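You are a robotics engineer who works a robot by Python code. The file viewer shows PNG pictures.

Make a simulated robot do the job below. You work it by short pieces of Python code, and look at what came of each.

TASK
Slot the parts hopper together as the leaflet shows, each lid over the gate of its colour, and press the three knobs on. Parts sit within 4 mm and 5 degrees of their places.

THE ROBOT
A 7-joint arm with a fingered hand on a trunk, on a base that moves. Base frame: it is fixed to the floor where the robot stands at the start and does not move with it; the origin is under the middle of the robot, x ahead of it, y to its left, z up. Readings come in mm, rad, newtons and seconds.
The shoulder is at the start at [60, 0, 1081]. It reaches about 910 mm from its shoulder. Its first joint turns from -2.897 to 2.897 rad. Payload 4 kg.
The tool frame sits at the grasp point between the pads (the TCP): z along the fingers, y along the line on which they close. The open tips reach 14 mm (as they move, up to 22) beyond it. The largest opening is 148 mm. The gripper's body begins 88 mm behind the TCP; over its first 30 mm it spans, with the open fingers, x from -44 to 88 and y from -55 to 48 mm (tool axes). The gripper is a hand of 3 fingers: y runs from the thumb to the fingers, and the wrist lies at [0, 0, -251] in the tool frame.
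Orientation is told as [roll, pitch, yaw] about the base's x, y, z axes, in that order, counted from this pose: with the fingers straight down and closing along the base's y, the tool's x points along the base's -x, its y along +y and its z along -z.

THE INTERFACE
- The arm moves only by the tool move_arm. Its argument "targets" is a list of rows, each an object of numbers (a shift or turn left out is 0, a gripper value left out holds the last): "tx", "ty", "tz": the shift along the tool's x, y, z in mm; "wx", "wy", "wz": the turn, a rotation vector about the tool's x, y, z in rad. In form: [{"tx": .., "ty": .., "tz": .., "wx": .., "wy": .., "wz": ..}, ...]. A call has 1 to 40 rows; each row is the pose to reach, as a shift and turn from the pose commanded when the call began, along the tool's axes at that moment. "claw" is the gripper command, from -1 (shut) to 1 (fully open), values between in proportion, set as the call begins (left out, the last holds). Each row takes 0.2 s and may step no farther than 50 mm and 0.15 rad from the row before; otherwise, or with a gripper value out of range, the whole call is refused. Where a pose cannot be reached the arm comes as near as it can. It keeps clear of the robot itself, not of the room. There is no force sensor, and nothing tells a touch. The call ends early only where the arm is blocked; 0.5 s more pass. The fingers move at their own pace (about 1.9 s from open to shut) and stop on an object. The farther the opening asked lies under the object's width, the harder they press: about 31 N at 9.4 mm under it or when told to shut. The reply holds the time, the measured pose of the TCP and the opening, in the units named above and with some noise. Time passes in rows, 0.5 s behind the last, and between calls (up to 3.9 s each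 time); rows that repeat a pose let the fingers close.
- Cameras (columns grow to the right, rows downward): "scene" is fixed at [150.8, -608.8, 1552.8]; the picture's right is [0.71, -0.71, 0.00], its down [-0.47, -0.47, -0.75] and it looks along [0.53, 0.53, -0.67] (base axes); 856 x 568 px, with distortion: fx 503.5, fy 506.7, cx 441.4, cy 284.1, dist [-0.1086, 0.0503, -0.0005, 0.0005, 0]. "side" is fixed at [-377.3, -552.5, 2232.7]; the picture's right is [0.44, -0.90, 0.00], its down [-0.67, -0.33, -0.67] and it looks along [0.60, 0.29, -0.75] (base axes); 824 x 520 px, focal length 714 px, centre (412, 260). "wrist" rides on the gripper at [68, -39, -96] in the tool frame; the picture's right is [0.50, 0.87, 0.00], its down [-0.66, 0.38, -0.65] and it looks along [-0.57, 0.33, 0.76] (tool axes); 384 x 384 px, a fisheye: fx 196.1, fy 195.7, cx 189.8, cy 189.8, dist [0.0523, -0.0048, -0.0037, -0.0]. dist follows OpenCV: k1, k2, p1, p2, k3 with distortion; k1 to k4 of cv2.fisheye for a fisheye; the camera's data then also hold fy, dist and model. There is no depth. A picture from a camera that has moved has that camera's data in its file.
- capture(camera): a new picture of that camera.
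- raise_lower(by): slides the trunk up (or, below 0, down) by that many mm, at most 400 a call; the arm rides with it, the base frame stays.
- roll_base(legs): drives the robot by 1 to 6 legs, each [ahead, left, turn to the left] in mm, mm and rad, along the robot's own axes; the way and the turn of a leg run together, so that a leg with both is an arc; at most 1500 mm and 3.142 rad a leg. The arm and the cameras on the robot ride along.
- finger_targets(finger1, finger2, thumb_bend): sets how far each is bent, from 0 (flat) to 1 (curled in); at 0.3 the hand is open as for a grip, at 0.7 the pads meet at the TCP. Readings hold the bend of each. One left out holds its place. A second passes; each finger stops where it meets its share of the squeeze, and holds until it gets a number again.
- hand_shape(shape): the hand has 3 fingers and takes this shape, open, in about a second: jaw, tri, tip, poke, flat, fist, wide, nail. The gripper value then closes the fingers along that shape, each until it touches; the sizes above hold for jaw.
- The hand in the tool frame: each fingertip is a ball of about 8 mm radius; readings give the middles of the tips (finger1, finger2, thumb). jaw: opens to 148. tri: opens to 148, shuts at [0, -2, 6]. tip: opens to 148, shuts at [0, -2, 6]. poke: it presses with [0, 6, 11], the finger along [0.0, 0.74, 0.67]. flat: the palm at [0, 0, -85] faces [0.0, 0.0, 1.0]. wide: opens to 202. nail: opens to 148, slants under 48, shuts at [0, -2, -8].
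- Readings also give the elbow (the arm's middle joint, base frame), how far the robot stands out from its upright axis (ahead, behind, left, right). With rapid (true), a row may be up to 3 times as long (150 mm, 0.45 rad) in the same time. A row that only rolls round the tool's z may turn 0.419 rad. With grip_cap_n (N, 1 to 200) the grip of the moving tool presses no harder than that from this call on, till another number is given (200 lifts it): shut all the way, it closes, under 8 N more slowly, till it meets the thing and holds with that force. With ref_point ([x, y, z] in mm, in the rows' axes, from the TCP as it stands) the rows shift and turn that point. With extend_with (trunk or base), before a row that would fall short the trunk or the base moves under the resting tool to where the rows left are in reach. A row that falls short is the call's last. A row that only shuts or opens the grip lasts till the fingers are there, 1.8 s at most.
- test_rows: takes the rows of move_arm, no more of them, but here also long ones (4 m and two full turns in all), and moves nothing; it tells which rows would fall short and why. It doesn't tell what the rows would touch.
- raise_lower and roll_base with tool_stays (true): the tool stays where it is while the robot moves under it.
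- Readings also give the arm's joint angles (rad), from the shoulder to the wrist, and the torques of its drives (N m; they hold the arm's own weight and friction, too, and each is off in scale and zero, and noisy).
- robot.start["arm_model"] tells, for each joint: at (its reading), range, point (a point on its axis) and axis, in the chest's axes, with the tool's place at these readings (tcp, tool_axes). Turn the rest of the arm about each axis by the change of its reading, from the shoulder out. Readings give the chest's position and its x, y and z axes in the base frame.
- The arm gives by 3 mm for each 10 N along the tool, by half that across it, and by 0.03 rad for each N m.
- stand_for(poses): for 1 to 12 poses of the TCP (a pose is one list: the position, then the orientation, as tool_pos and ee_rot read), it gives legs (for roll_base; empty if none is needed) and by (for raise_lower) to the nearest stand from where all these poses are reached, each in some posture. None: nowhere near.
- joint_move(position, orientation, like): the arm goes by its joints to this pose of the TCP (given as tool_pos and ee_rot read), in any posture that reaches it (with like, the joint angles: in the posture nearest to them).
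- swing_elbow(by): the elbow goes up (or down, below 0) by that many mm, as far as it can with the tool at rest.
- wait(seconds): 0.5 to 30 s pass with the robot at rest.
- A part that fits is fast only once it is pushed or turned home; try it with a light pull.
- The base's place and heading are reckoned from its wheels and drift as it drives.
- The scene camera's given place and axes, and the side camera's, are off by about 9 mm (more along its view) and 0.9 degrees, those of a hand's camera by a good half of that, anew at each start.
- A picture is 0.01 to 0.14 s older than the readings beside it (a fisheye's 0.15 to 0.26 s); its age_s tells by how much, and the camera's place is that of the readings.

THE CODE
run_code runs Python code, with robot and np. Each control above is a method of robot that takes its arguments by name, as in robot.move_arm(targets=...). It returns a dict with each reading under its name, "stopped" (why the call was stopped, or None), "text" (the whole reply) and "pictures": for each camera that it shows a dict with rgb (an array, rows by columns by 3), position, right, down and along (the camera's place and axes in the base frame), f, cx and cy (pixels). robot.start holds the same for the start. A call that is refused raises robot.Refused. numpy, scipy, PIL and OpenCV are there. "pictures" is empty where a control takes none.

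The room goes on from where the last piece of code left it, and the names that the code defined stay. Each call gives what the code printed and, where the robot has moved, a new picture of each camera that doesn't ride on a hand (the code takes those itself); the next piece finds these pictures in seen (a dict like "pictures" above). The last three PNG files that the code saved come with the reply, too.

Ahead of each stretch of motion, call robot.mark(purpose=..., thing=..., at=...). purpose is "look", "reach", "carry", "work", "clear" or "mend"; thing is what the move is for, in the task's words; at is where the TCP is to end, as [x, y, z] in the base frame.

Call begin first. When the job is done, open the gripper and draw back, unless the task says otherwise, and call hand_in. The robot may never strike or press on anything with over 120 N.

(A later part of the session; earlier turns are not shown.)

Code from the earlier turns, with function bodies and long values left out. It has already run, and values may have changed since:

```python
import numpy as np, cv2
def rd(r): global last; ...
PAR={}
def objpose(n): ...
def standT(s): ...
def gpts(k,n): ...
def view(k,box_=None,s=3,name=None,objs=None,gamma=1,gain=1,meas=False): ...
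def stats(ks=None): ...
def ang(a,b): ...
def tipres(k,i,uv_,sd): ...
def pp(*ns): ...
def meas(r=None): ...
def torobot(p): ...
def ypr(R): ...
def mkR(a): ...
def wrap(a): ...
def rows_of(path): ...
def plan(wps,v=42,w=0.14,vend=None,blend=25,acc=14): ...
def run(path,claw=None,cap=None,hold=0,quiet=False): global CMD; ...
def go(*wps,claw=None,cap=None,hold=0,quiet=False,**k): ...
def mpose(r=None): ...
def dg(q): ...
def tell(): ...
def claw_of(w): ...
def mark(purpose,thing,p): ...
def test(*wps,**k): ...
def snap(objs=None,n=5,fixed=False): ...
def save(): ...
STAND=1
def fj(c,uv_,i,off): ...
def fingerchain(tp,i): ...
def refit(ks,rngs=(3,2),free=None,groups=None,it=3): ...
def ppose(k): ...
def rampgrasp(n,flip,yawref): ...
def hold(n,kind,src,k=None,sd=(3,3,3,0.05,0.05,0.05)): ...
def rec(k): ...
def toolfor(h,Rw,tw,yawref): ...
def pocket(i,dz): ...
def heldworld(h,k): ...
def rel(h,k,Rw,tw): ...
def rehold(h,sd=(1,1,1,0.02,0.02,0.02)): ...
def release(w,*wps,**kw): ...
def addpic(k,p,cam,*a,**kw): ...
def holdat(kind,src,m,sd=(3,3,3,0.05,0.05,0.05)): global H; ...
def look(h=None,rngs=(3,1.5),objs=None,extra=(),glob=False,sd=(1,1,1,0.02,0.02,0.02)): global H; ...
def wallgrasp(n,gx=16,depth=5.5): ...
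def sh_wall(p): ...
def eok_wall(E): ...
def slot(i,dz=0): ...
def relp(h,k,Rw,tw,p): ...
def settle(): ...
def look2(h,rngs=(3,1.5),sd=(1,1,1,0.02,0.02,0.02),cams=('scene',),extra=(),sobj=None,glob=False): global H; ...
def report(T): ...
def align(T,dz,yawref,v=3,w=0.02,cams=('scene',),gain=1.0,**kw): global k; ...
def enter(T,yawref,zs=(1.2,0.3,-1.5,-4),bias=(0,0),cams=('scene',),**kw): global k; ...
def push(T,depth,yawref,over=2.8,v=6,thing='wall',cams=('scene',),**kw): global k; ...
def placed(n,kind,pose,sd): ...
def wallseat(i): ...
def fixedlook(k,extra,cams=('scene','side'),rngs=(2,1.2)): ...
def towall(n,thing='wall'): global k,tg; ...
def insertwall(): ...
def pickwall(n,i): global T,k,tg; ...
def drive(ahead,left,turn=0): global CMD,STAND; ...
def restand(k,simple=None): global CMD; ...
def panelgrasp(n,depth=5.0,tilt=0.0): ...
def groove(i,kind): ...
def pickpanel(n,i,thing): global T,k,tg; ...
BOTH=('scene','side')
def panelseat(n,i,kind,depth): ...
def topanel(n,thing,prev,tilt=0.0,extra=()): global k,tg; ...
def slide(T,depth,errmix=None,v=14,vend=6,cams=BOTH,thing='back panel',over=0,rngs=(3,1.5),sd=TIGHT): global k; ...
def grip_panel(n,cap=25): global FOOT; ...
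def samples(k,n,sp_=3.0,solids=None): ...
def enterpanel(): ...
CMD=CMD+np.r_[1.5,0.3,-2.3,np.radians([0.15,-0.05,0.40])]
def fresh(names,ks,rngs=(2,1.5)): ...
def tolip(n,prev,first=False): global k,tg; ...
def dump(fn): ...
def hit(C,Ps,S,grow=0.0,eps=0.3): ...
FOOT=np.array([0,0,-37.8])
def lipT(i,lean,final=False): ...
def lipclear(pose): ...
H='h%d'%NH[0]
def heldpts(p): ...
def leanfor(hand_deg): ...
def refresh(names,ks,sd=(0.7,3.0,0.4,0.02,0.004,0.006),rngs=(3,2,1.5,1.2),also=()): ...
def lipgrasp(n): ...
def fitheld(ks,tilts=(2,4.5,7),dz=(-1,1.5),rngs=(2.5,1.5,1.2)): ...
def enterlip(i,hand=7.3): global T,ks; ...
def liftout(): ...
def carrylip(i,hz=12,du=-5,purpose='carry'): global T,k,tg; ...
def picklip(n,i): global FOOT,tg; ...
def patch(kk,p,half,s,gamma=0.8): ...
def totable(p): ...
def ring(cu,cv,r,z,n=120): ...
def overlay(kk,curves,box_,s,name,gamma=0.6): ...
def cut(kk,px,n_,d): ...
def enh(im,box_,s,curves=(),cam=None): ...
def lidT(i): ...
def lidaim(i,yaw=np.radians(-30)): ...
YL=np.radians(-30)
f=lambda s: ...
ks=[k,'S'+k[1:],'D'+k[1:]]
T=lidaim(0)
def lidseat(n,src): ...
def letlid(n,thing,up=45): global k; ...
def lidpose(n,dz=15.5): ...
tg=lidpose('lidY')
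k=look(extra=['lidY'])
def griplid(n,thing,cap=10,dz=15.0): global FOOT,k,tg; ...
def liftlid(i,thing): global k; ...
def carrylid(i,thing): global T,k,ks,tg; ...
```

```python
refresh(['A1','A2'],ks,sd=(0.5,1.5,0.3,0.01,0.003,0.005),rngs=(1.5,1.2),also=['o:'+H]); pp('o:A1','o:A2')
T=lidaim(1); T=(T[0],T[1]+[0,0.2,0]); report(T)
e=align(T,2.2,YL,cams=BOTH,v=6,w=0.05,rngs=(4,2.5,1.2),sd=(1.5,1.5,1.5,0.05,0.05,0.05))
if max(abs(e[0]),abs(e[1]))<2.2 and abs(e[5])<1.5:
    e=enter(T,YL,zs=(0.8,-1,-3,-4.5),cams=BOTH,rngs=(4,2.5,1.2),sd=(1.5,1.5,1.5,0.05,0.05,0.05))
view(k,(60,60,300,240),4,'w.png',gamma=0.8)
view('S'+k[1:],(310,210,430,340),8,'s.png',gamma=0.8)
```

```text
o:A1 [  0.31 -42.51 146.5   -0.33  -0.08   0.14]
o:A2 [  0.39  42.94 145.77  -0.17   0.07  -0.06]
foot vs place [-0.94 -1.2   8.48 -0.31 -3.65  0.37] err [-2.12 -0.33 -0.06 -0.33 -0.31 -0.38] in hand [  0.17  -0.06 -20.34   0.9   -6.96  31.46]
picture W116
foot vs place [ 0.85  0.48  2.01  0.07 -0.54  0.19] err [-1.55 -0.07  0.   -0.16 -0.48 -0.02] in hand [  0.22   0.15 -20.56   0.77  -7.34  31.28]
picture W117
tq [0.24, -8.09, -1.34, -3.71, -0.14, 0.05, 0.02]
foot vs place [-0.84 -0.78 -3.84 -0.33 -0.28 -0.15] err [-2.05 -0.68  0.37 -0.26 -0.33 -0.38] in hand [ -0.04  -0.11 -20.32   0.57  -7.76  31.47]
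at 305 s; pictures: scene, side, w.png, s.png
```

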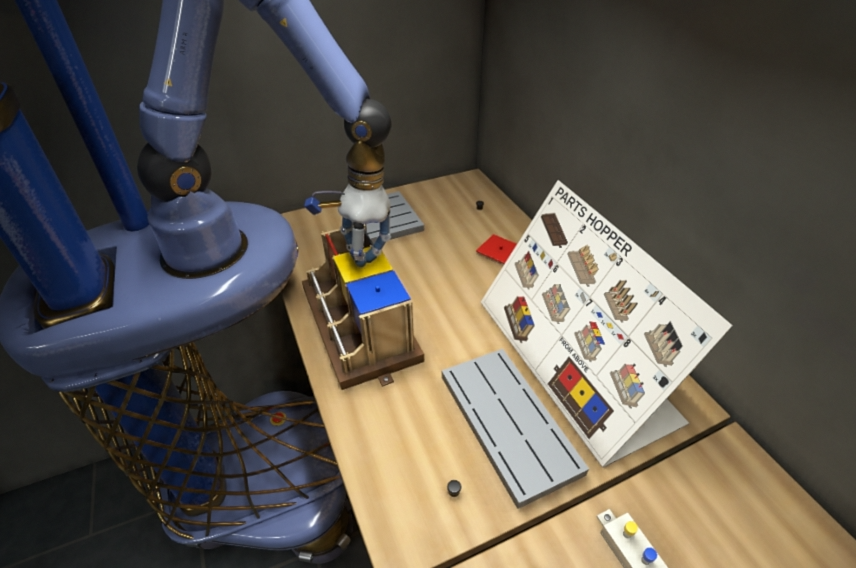

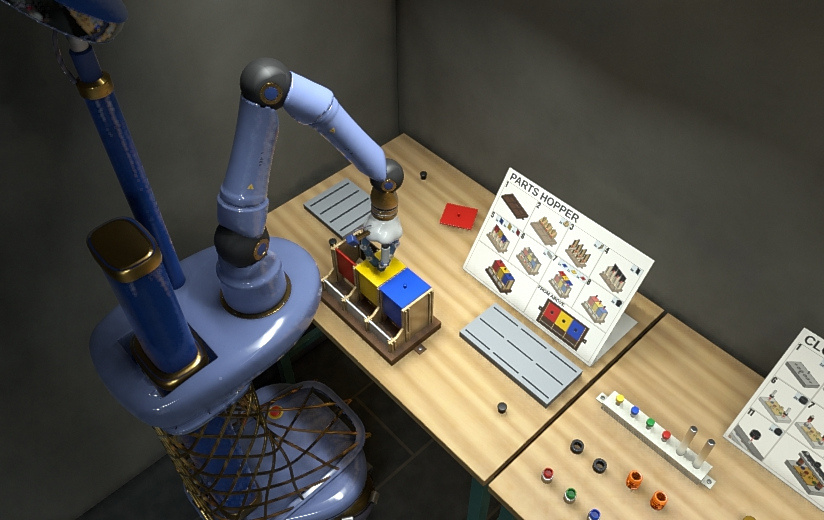

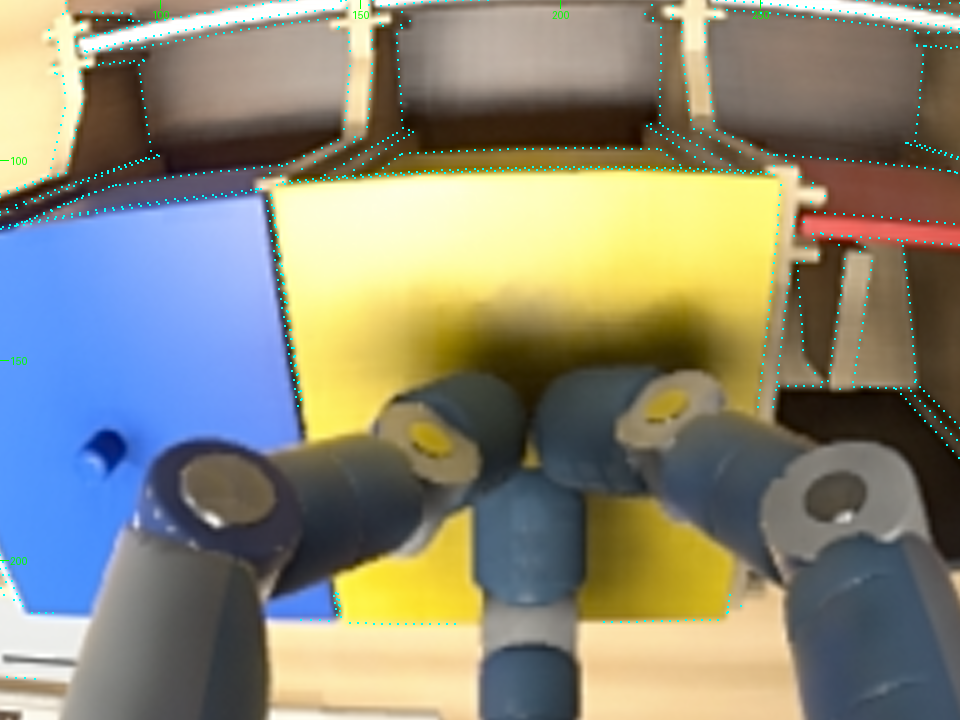

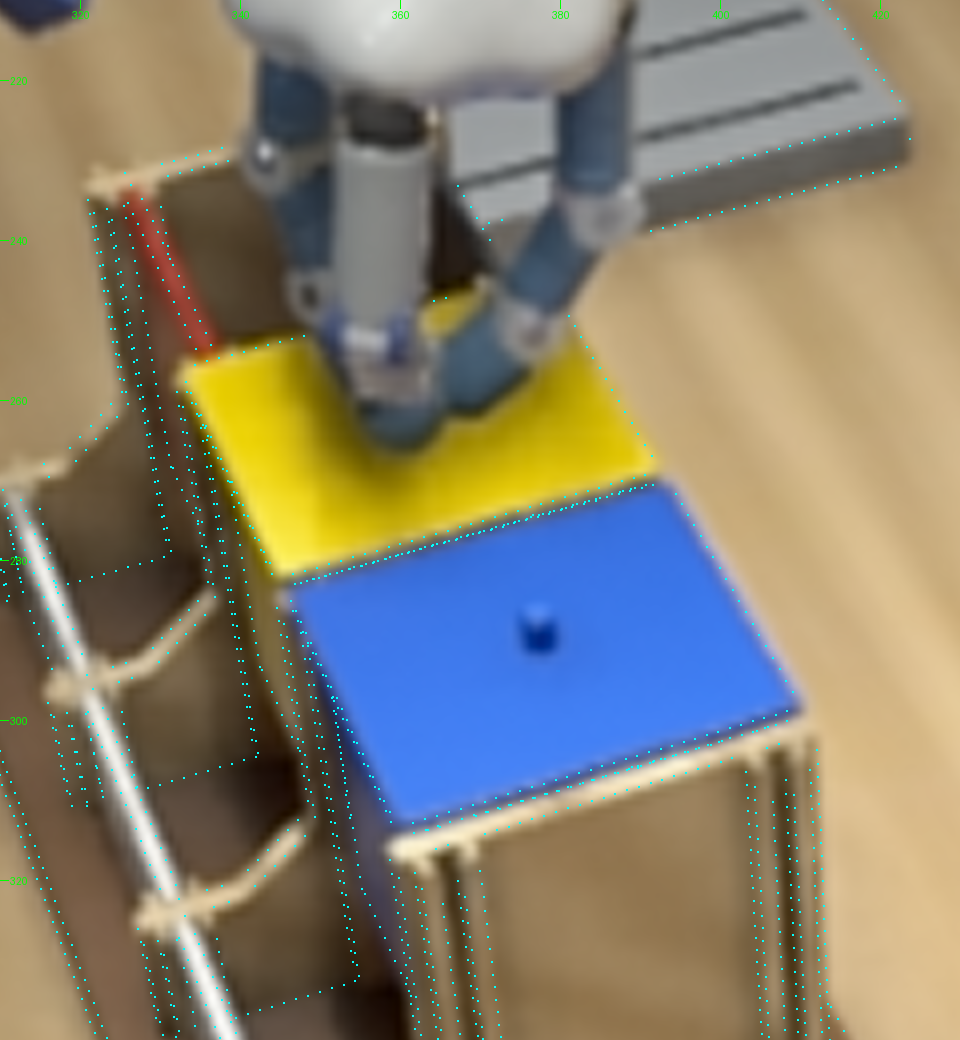

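```python
e=slide(T,6.0,lambda e:e,v=3,vend=1.5,over=1.0,thing='yellow lid',rngs=(2.5,1.2),sd=(1.5,1.5,1.5,0.03,0.03,0.03))
if e[2]<-5.0: letlid('DY','yellow lid',up=40)
view(k,None,3,'w.png',gamma=0.8)
view('S'+k[1:],(310,210,430,340),8,'s.png',gamma=0.8)
```

```text
picture W118
tq [0.04, -8.03, -1.24, -3.02, -0.03, 0.01, -0.02]
foot vs place [-0.33  0.4  -5.26  0.45 -0.28 -0.44] err [-2.46 -0.29  1.45 -0.36 -0.22 -0.5 ] in hand [ -0.04  -0.14 -19.67   1.18  -8.15  31.17]
top vs place [-0.38  0.33 -5.26  0.45 -0.28 -0.44]
t 306.8 pose [ 541.72  211.09 1004.25   -0.54    7.89  -31.76] err [-3.33  0.36  0.78 -0.29 -0.17 -0.55] w 30.2
   tips [[20.5, 12.5, 6.3], [-20.2, 12.0, 5.9], [0.0, -23.9, 5.9]] q [-0.339, 0.216, -0.756, 2.283, 0.112, 0.824, -1.511] tq [0.52, -6.88, -0.85, -4.62, -0.03, 0.19, -0.05] cz 1150.8
picture W119
W119 base:103/103/0.18 rackW:65/65/0.15 rackP:67/67/0.12 lidR:41/41/0.20 k1:32/32/0.23 k3:18/18/0.15 R2:56/58/0.23 A0:102/111/0.29 A1:51/51/0.17 A2:68/70/0.20 A3:161/164/0.24 G0:18/18/0.23 G2:65/65/0.34 G1:17/17/0.27 L0:52/52/0.36 L1:42/42/0.29 L2:54/54/0.58 DB:103/103/0.63 DY:118/119/0.32
S119 DY:50/50/0.12
D119 DY:52/52/0.41
o:DY [ 21.48   0.13 149.97   0.45  -0.07  -0.49]
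at 307 s; pictures: scene, side, w.png, s.png
```

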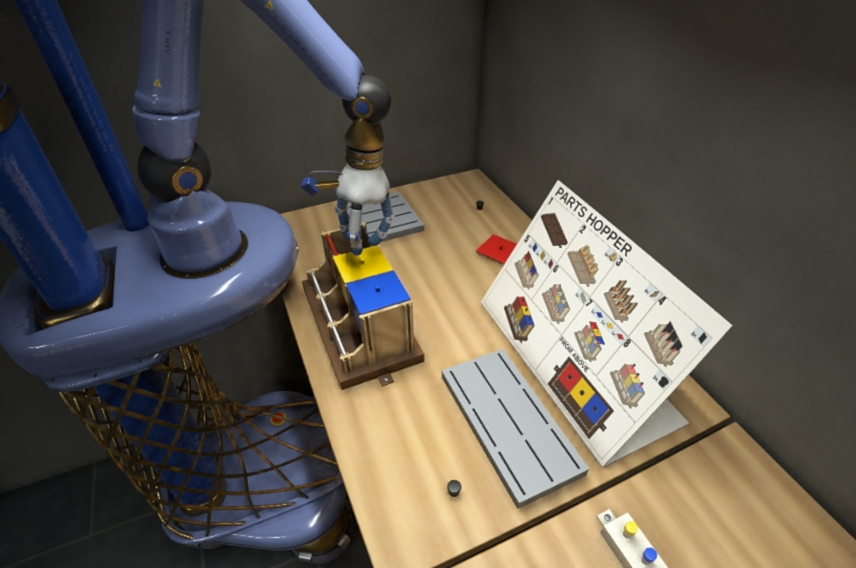

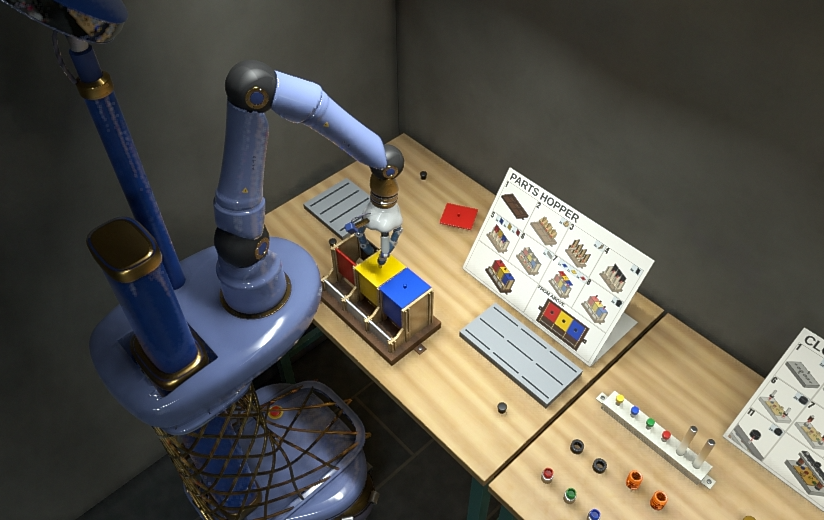

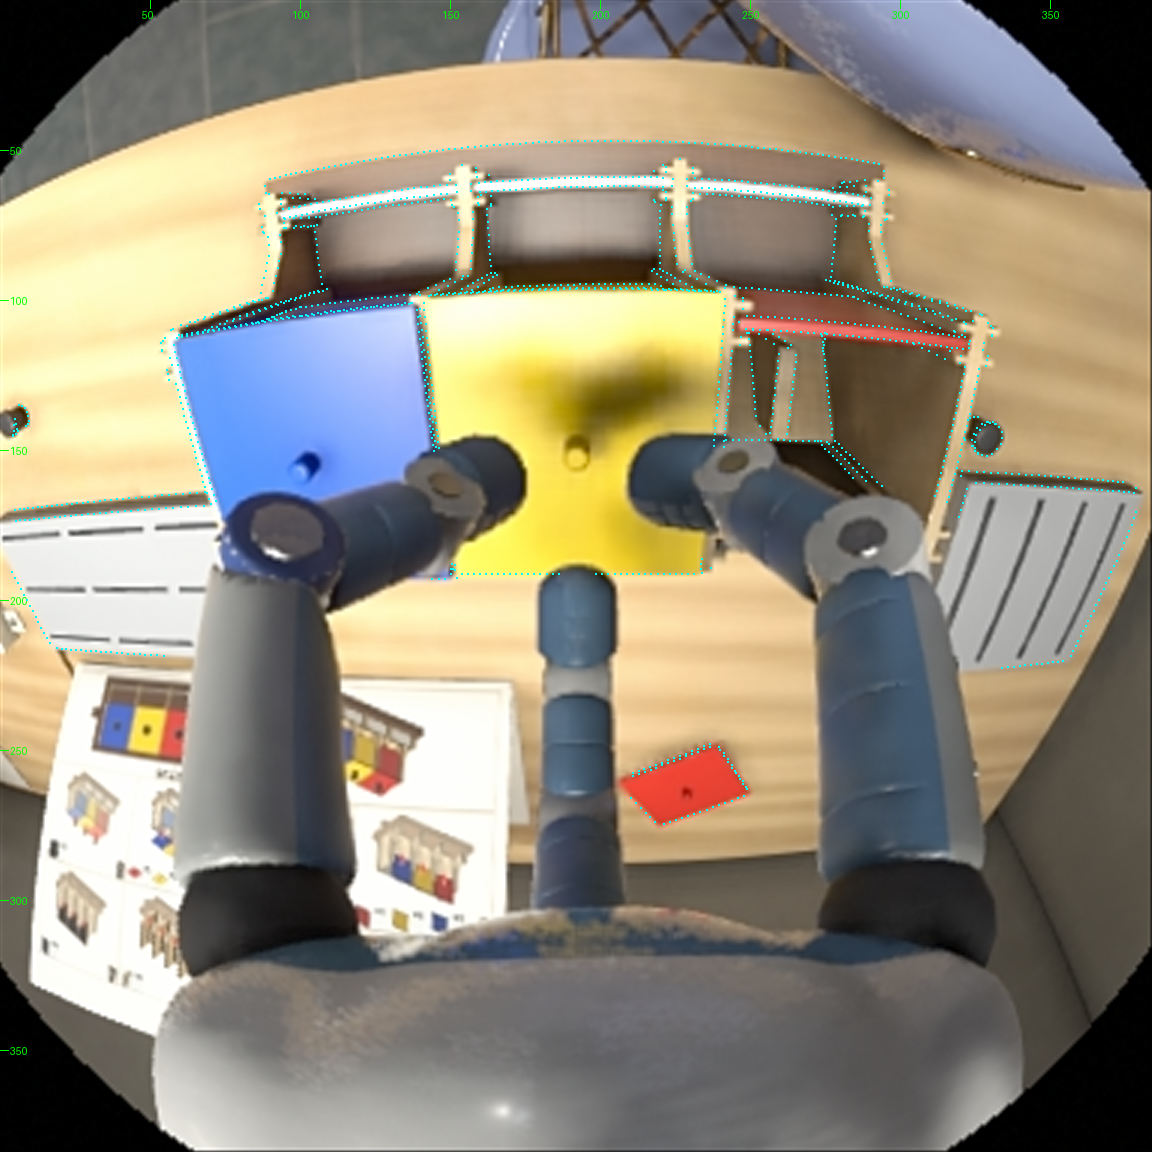

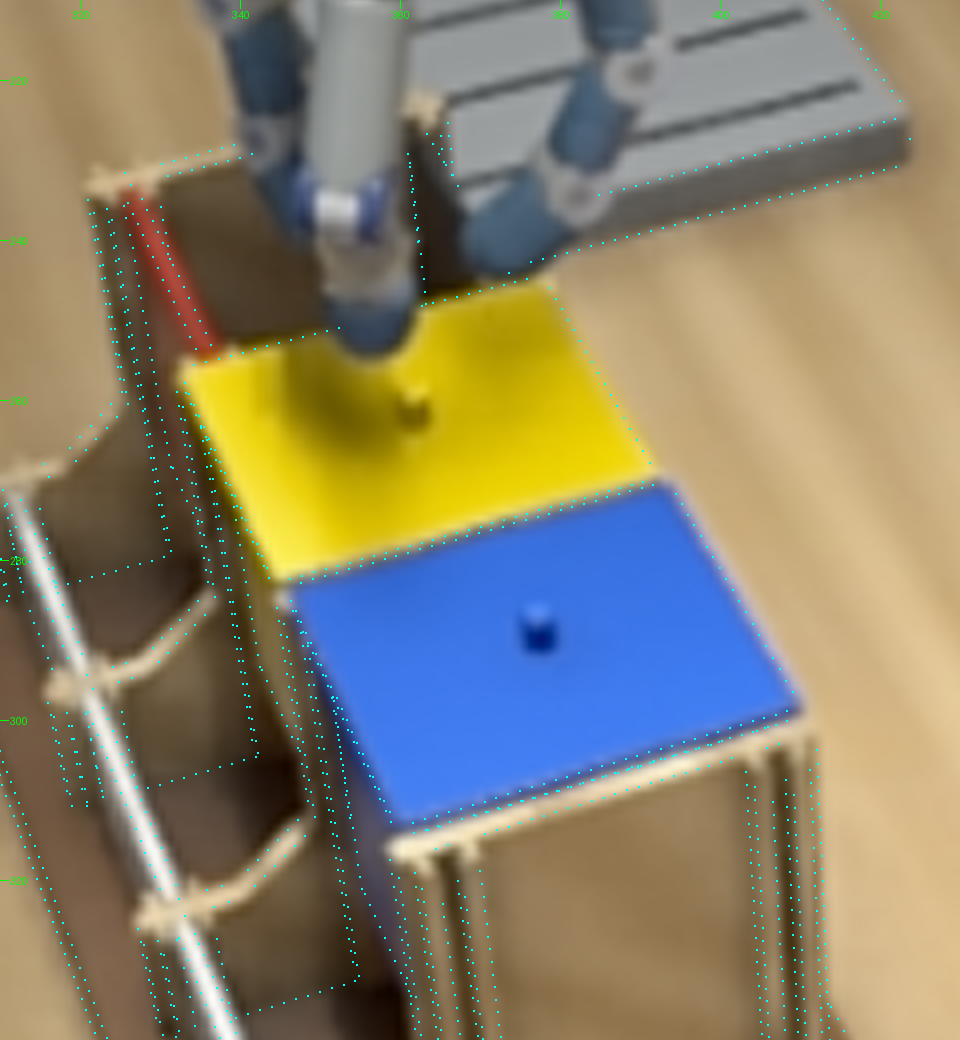

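```python
tg=lidpose('lidR'); mark('reach','red lid',tg)
go(np.r_[660,262,1000,0,0.08,np.radians(-50)],np.r_[tg[0]-15,tg[1],890,tg[3:]],tg+[0,0,45,0,0,0],tg+[0,0,18,0,0,0],claw=claw_of(22),blend=[40,25,12],vend=5,hold=2)
k=look(extra=['lidR']); print('at',dg(ppose(k)),'err',dg(ppose(k)-CMD)); stats([k]); pp('o:lidR')
view(k,None,3,'w.png')
```

```text
t 309.9 pose [899.64 293.61 839.4   -0.45  -0.29 -90.12] err [-2.21 -1.94  1.13 -0.45 -0.29 -0.04] w 22.2
   tips [[15.7, 9.3, 5.9], [-16.4, 9.0, 6.4], [-0.4, -19.0, 6.4]] q [-0.182, 1.323, -0.613, 0.85, 0.661, 1.114, -0.311] tq [-0.14, -20.79, -3.21, -4.49, 0.03, -0.09, -0.05] cz 1151.4
picture W120
at [900.56 292.24 839.09  -0.45  -0.3  -90.21] err [-1.29 -3.31  0.81 -0.45 -0.3  -0.13]
W120 rackP:57/58/0.11 lidR:130/131/0.33
o:lidR [901.69 296.02   8.91  -0.01   0.02 -60.23]
at 310 s; pictures: scene, side, w.png
```

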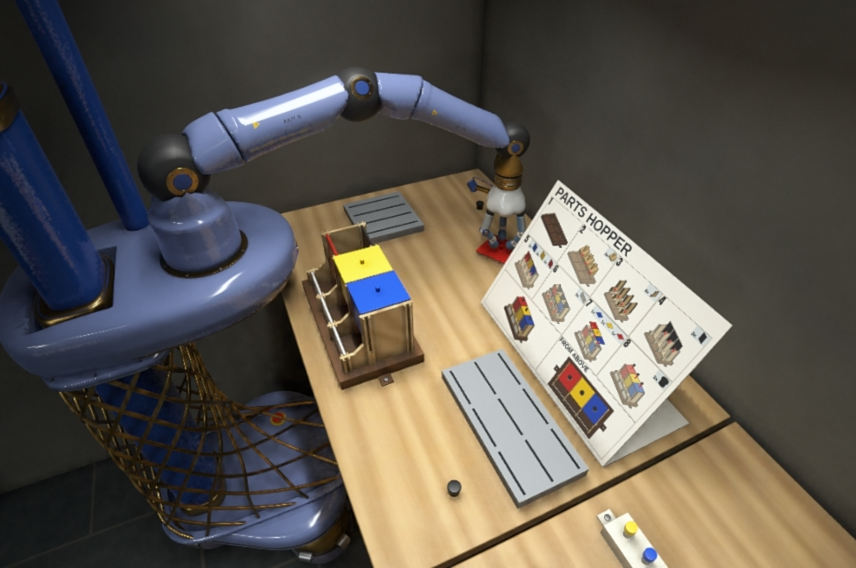

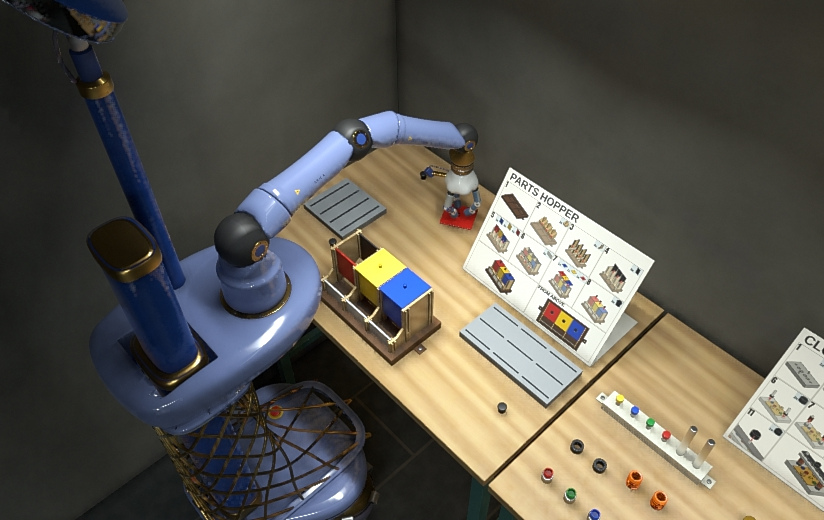

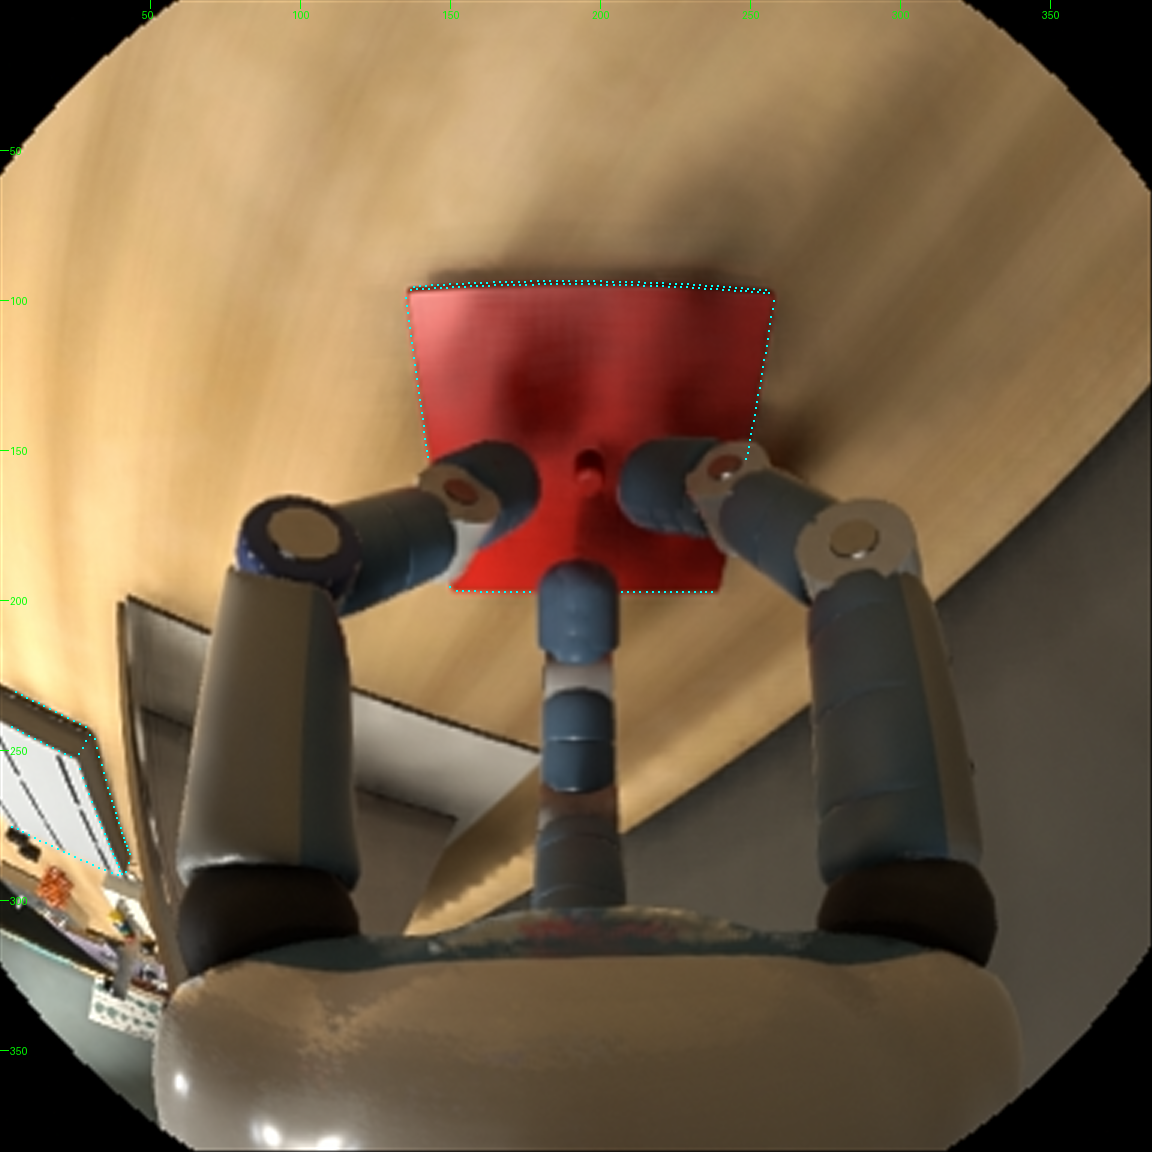

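```python
griplid('lidR','red lid',dz=12.4)
ok=liftlid(2,'red lid'); print(ok)
view(k,(90,60,300,260),5,'w.png',gamma=0.7)
```

```text
off by reading [ 1.15 -0.37  7.77 -0.28  0.05  0.13] [-0.28, -13.24, -0.99, -2.61, 0.23, -0.41, 0.03]
t 311.6 pose [902.75 296.15 824.81  -0.28   0.05 -89.95] err [ 0.17 -2.18  7.57 -0.5  -0.1   0.13] w 11.9
   tips [[11.3, 5.9, 4.9], [-10.5, 6.9, 5.5], [-0.3, -12.9, 4.6]] q [-0.169, 1.37, -0.602, 0.792, 0.66, 1.122, -0.291] tq [-0.11, -14.0, -1.4, -2.1, 0.18, -0.61, -0.01] cz 1151.2
t 312.8 pose [902.71 296.56 836.61  -0.22   0.05 -90.12] err [ 0.12 -1.77  1.37 -0.45 -0.1  -0.04] w 4.7
   tips [[9.1, 4.5, 6.3], [-7.9, 3.7, 5.2], [0.3, -9.2, 5.5]] q [-0.175, 1.339, -0.604, 0.813, 0.651, 1.133, -0.293] tq [0.29, -20.38, -3.26, -5.1, -0.06, 0.06, 0.02] cz 1151.2
picture W121
[  0.1    0.67 -19.62  -0.27   0.4   31.49] [902.04 296.27 837.1   -0.17   0.07 -90.11] [902.69 296.12 817.48]
W121 rackP:54/54/0.09 h103:135/137/0.37
S121 h103:35/40/0.48
D121 h103:35/35/0.27
True
at 313 s; pictures: scene, side, w.png
```

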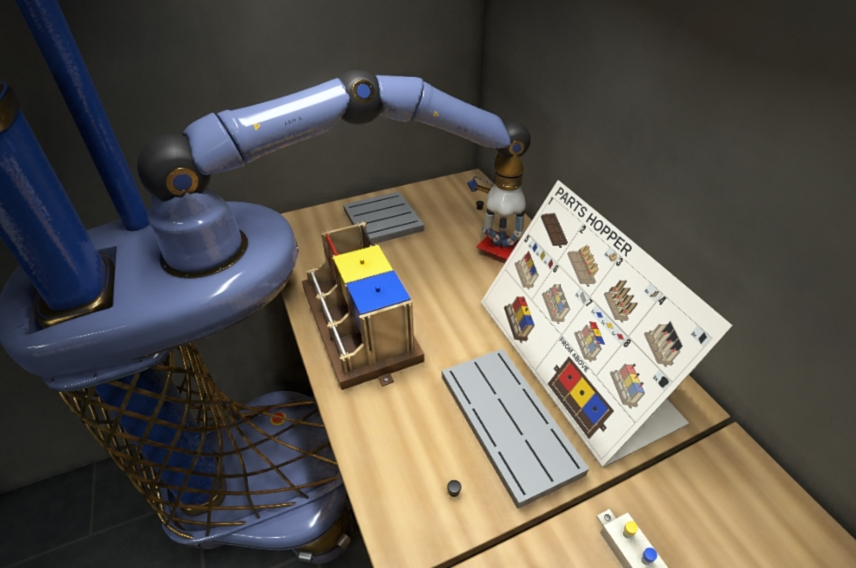

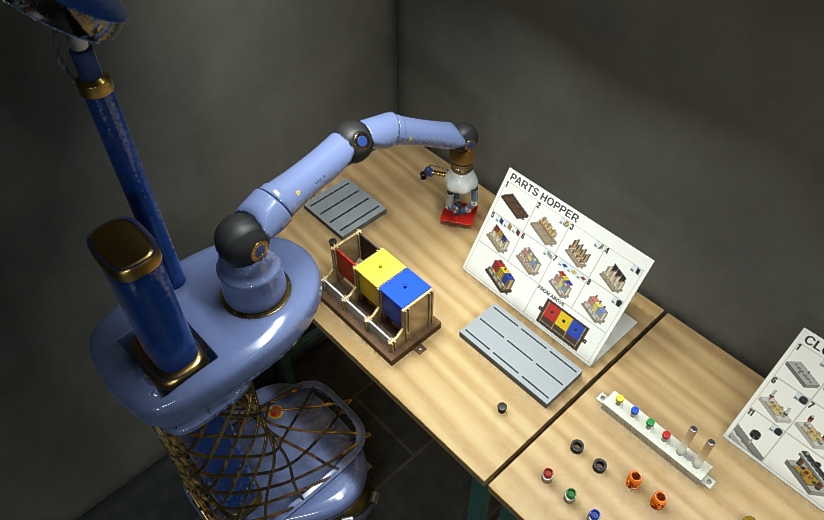

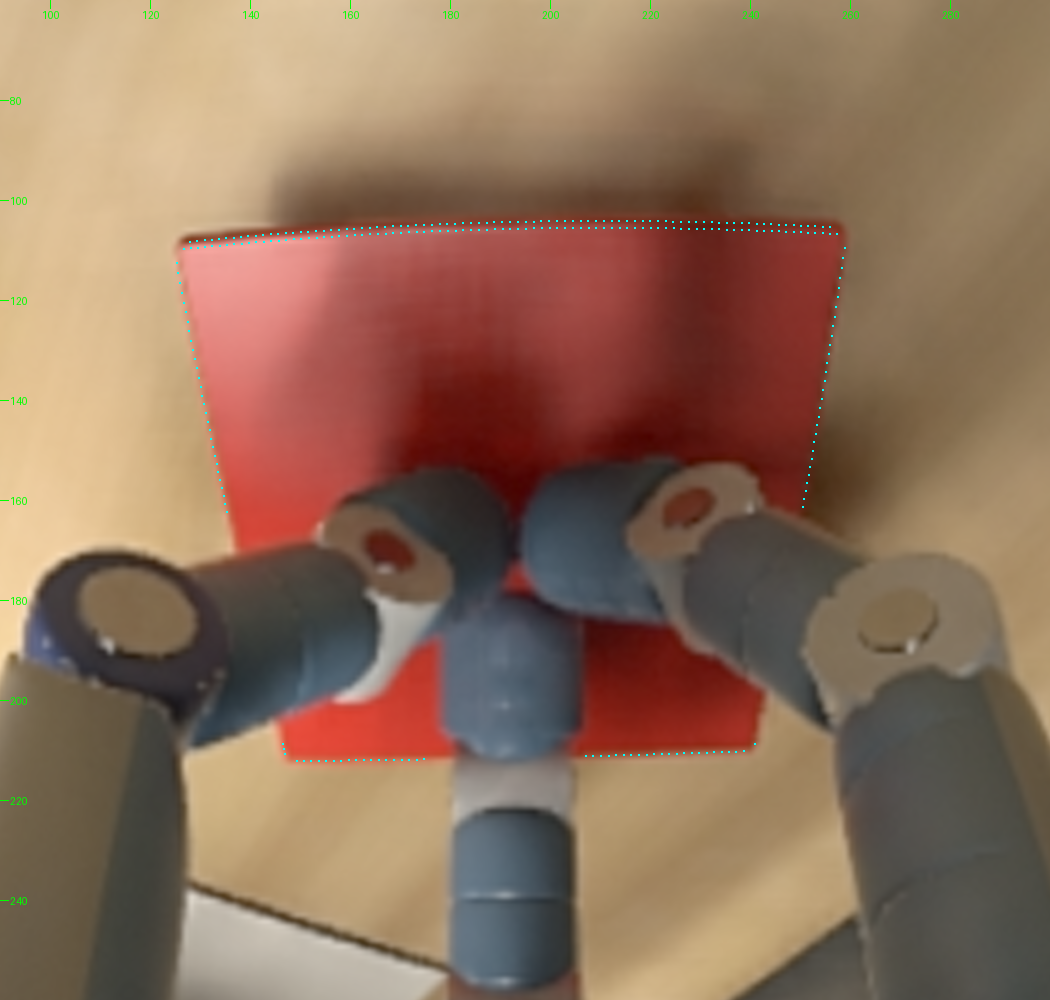

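```python
T=lidaim(2); tg=toolfor(H,*T,YL); print(dg(tg))
f=lambda s:CMD[3:]+(tg[3:]-CMD[3:])*s
wps=[np.r_[CMD[0]-25,CMD[1],852,f(0.06)],np.r_[745,CMD[1],875,f(0.45)],np.r_[675,tg[1],1000,f(0.75)],np.r_[tg[0]+20,tg[1],1000,f(0.97)],tg+[0,0,9,0,0,0]]
print(np.array(plan(wps,v=32,w=0.11,blend=[15,45,35,14],vend=4,acc=9))[:,:3].round(0).tolist())
go(*wps,v=32,w=0.11,blend=[15,45,35,14],vend=4,acc=9,hold=2)
k=look2(H,(5,3,1.5),sd=(1.5,1.5,1.5,0.06,0.06,0.05),cams=BOTH); ks=[k,'S'+k[1:],'D'+k[1:]]; stats(ks); report(T)
view(k,None,3,'w.png',gamma=0.8)
```

```text
[539.82 294.65 970.02   0.31  -0.44 -31.62]
[[895.0, 298.0, 840.0], [881.0, 298.0, 849.0], [857.0, 298.0, 856.0], [826.0, 298.0, 861.0], [795.0, 298.0, 866.0], [766.0, 298.0, 874.0], [740.0, 298.0, 892.0], [722.0, 297.0, 917.0], [707.0, 296.0, 944.0], [691.0, 296.0, 971.0], [670.0, 295.0, 993.0], [640.0, 295.0, 1000.0], [609.0, 295.0, 1000.0], [579.0, 295.0, 1000.0], [556.0, 295.0, 995.0], [545.0, 295.0, 984.0], [540.0, 295.0, 979.0]]
t 316.7 pose [538.45 293.79 977.45  -0.37  -0.72 -31.68] err [-1.37 -0.86 -1.56 -0.68 -0.28 -0.06] w 4.7
   tips [[8.3, 3.9, 6.3], [-7.9, 3.7, 5.2], [0.3, -9.2, 5.5]] q [-0.524, 0.101, -0.668, 2.505, 0.113, 0.548, -1.255] tq [-0.02, -5.34, -0.43, -4.28, -0.05, 0.06, 0.02] cz 1151.2
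picture W122
W122 base:126/126/0.17 rackW:88/88/0.11 rackP:25/25/0.14 k1:35/35/0.20 A0:114/114/0.23 A1:120/122/0.15 A2:91/96/0.14 A3:111/116/0.22 G0:17/17/0.27 G2:21/21/0.31 G1:17/17/0.16 L0:31/31/0.20 L1:44/44/0.23 L2:52/52/0.47 DB:71/72/0.36 DY:79/91/0.28 h104:137/137/0.26
S122 h104:52/52/0.33
D122 h104:45/45/0.26
foot vs place [-2.7  -1.45  7.21 -1.58 -0.21  1.35] err [-2.36 -0.89 -1.31 -0.56 -0.29 -0.22] in hand [ -0.26   0.32 -20.1   -1.28   0.5   33.06]
at 317 s; pictures: scene, side, w.png
```

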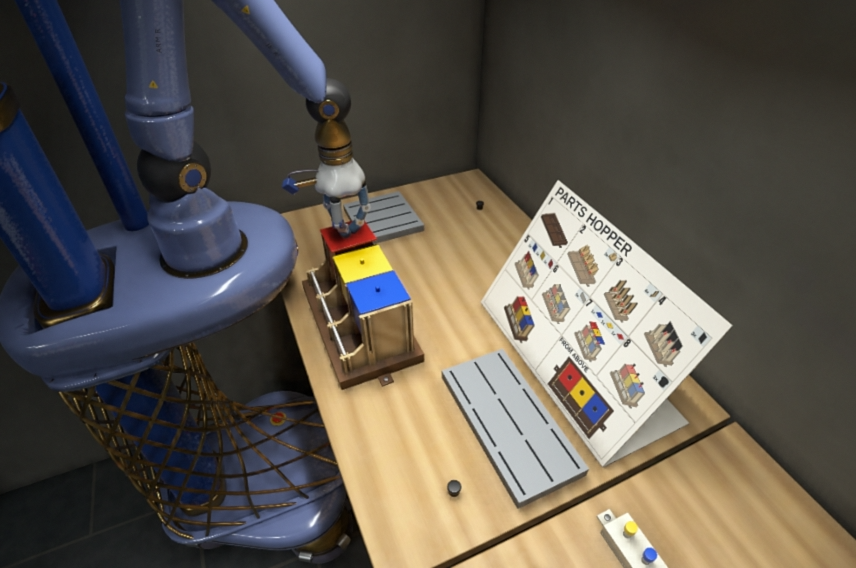

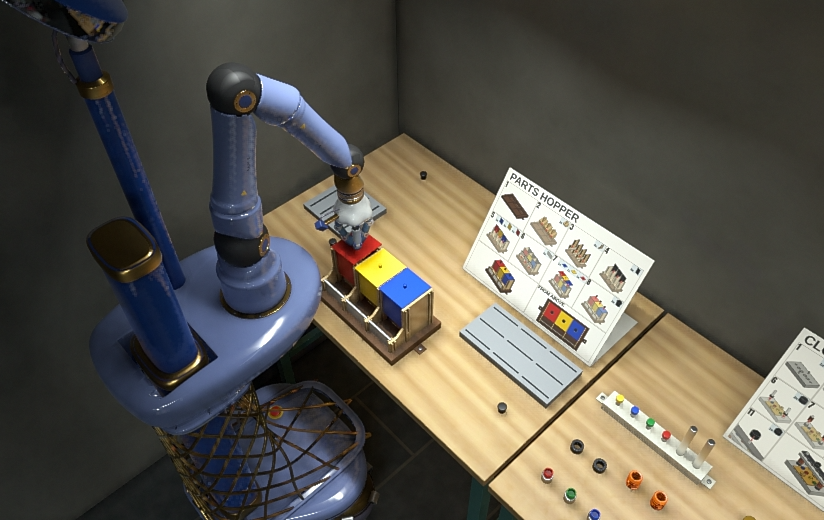

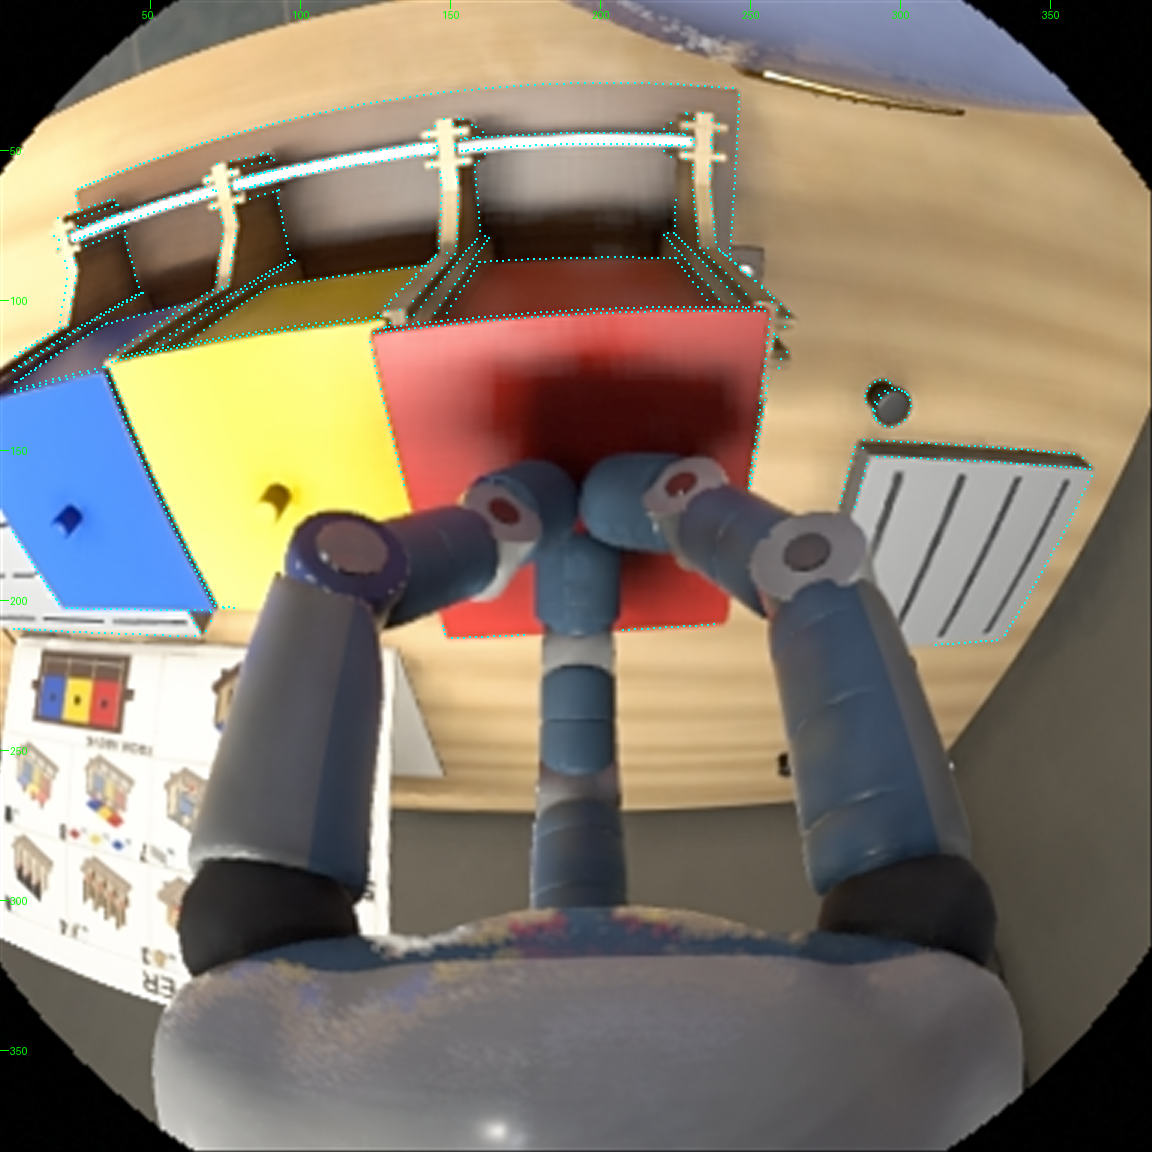

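```python
refresh(['A2','A3'],ks,sd=(0.5,1.5,0.3,0.01,0.003,0.005),rngs=(1.5,1.2),also=['o:'+H]); pp('o:A2','o:A3')
T=lidaim(2); report(T)
SDL=(1.5,1.5,1.5,0.04,0.04,0.04)
e=align(T,2.2,YL,cams=BOTH,v=6,w=0.05,rngs=(3,2,1.2),sd=SDL)
if max(abs(e[0]),abs(e[1]))<2.0 and abs(e[5])<1.5:
    e=enter(T,YL,zs=(0.8,-1,-3,-4.5),cams=BOTH,rngs=(3,2,1.2),sd=SDL)
view(k,(60,60,300,240),4,'w.png',gamma=0.8)
```

```text
o:A2 [  0.21  43.   146.07  -0.07   0.     0.09]
o:A3 [  0.14 128.71 145.74   0.06  -0.08  -0.02]
foot vs place [-2.63 -1.33  7.05 -1.6  -0.4   1.39] err [-2.49 -0.78 -1.23 -0.56 -0.31 -0.2 ] in hand [ -0.29   0.26 -20.18  -1.3    0.32  33.09]
picture W123
foot vs place [ 0.61  0.    2.93  0.2   0.36 -0.05] err [-1.82 -0.69 -0.72 -0.4  -0.37 -0.33] in hand [ -0.22   0.11 -19.96  -1.26   0.75  33.16]
picture W124
tq [-0.04, -6.8, -0.61, -3.8, -0.07, -0.01, 0.02]
foot vs place [-0.51 -0.52 -4.24  0.38  0.34 -0.19] err [-2.47 -1.45 -0.02 -0.2   0.   -0.41] in hand [ -0.01   0.36 -20.41  -1.08   0.71  33.04]
at 319 s; pictures: scene, side, w.png
```

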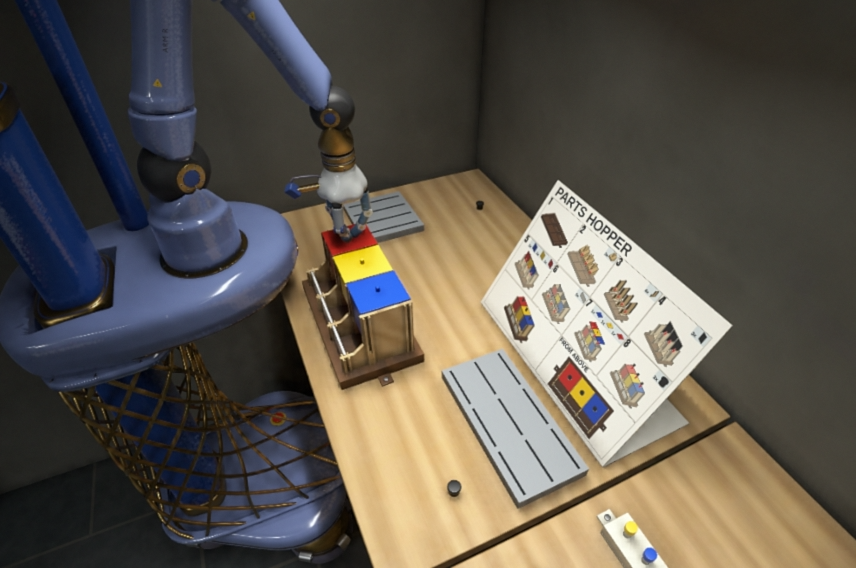

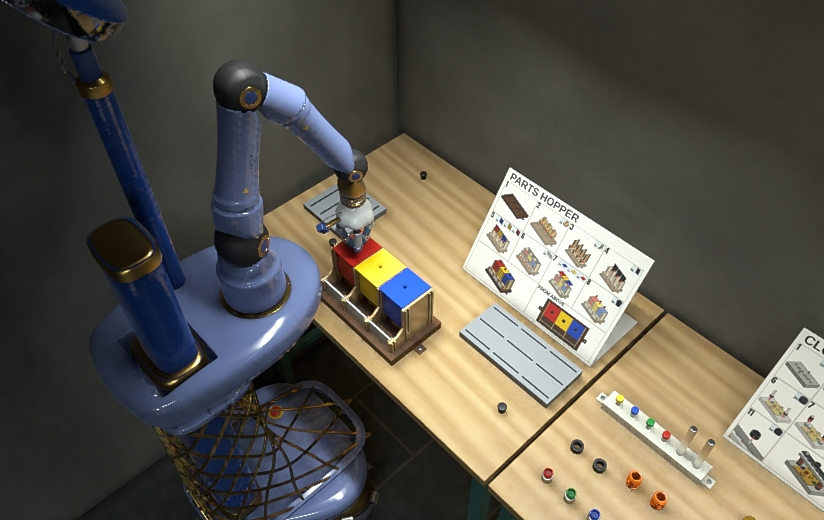

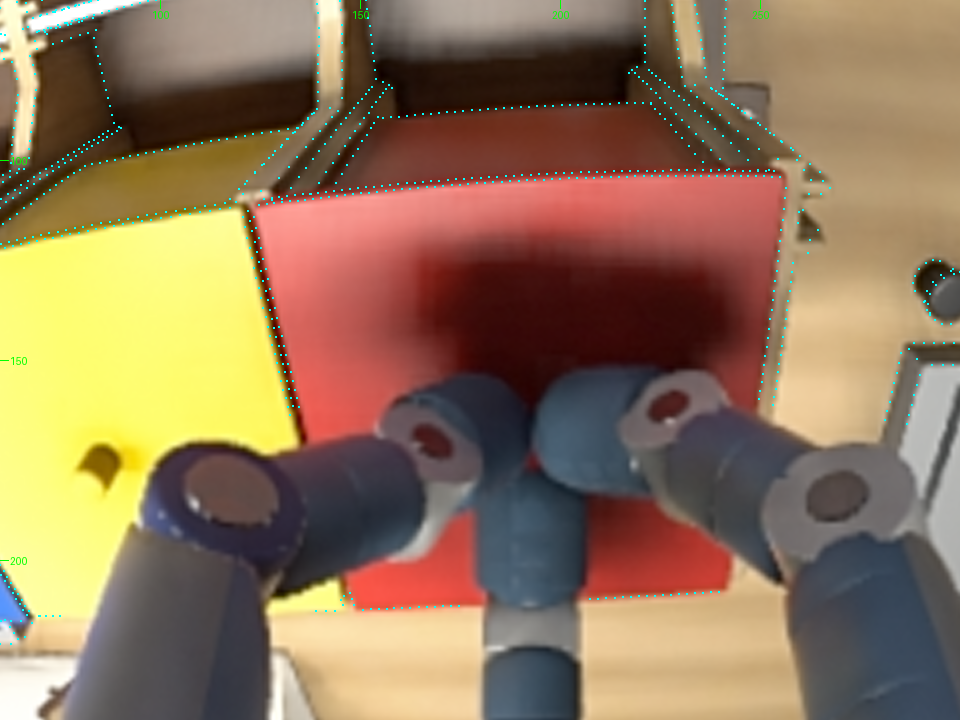

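```python
e=slide(T,6.0,lambda e:e,v=3,vend=1.5,over=1.0,thing='red lid',rngs=(2.5,1.2),sd=(1.5,1.5,1.5,0.03,0.03,0.03))
if e[2]<-4.8: letlid('DR','red lid',up=40)
view(k,None,3,'w.png',gamma=0.8)
view('S'+k[1:],(310,200,430,340),8,'s.png',gamma=0.8)
```

```text
picture W125
tq [0.12, -6.05, -0.5, -3.52, -0.02, -0.04, 0.0]
foot vs place [ 0.13  0.4  -6.16  0.83  0.26 -0.13] err [-2.46 -1.08  0.64 -0.02 -0.15 -0.58] in hand [  0.17   0.3  -20.22  -0.43   1.12  33.08]
top vs place [ 0.17  0.27 -6.16  0.83  0.26 -0.13]
t 321.7 pose [ 540.38  295.78 1004.56    0.91   -0.93  -32.94] err [-1.83 -0.2   0.58 -0.41 -0.18 -0.17] w 32.6
   tips [[20.1, 11.4, 5.0], [-21.2, 11.1, 4.3], [-0.4, -23.5, 6.4]] q [-0.532, 0.012, -0.67, 2.47, 0.045, 0.649, -1.169] tq [0.21, -4.46, -0.05, -4.67, 0.03, 0.05, -0.06] cz 1151.2
picture W126
W126 base:119/122/0.15 rackW:78/78/0.08 rackP:23/23/0.08 k1:33/33/0.20 k2:34/34/0.23 A0:115/115/0.29 A1:101/102/0.18 A2:71/74/0.16 A3:97/97/0.17 G0:18/18/0.22 G2:19/19/0.22 G1:15/15/0.12 L0:30/30/0.26 L1:39/39/0.19 L2:46/46/0.40 DB:79/79/0.34 DY:105/105/0.19 DR:119/121/0.27
S126 DR:45/45/0.31
D126 DR:46/46/0.24
o:DR [ 23.01  86.83 148.82   0.74   0.35  -0.85]
at 322 s; pictures: scene, side, w.png, s.png
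```

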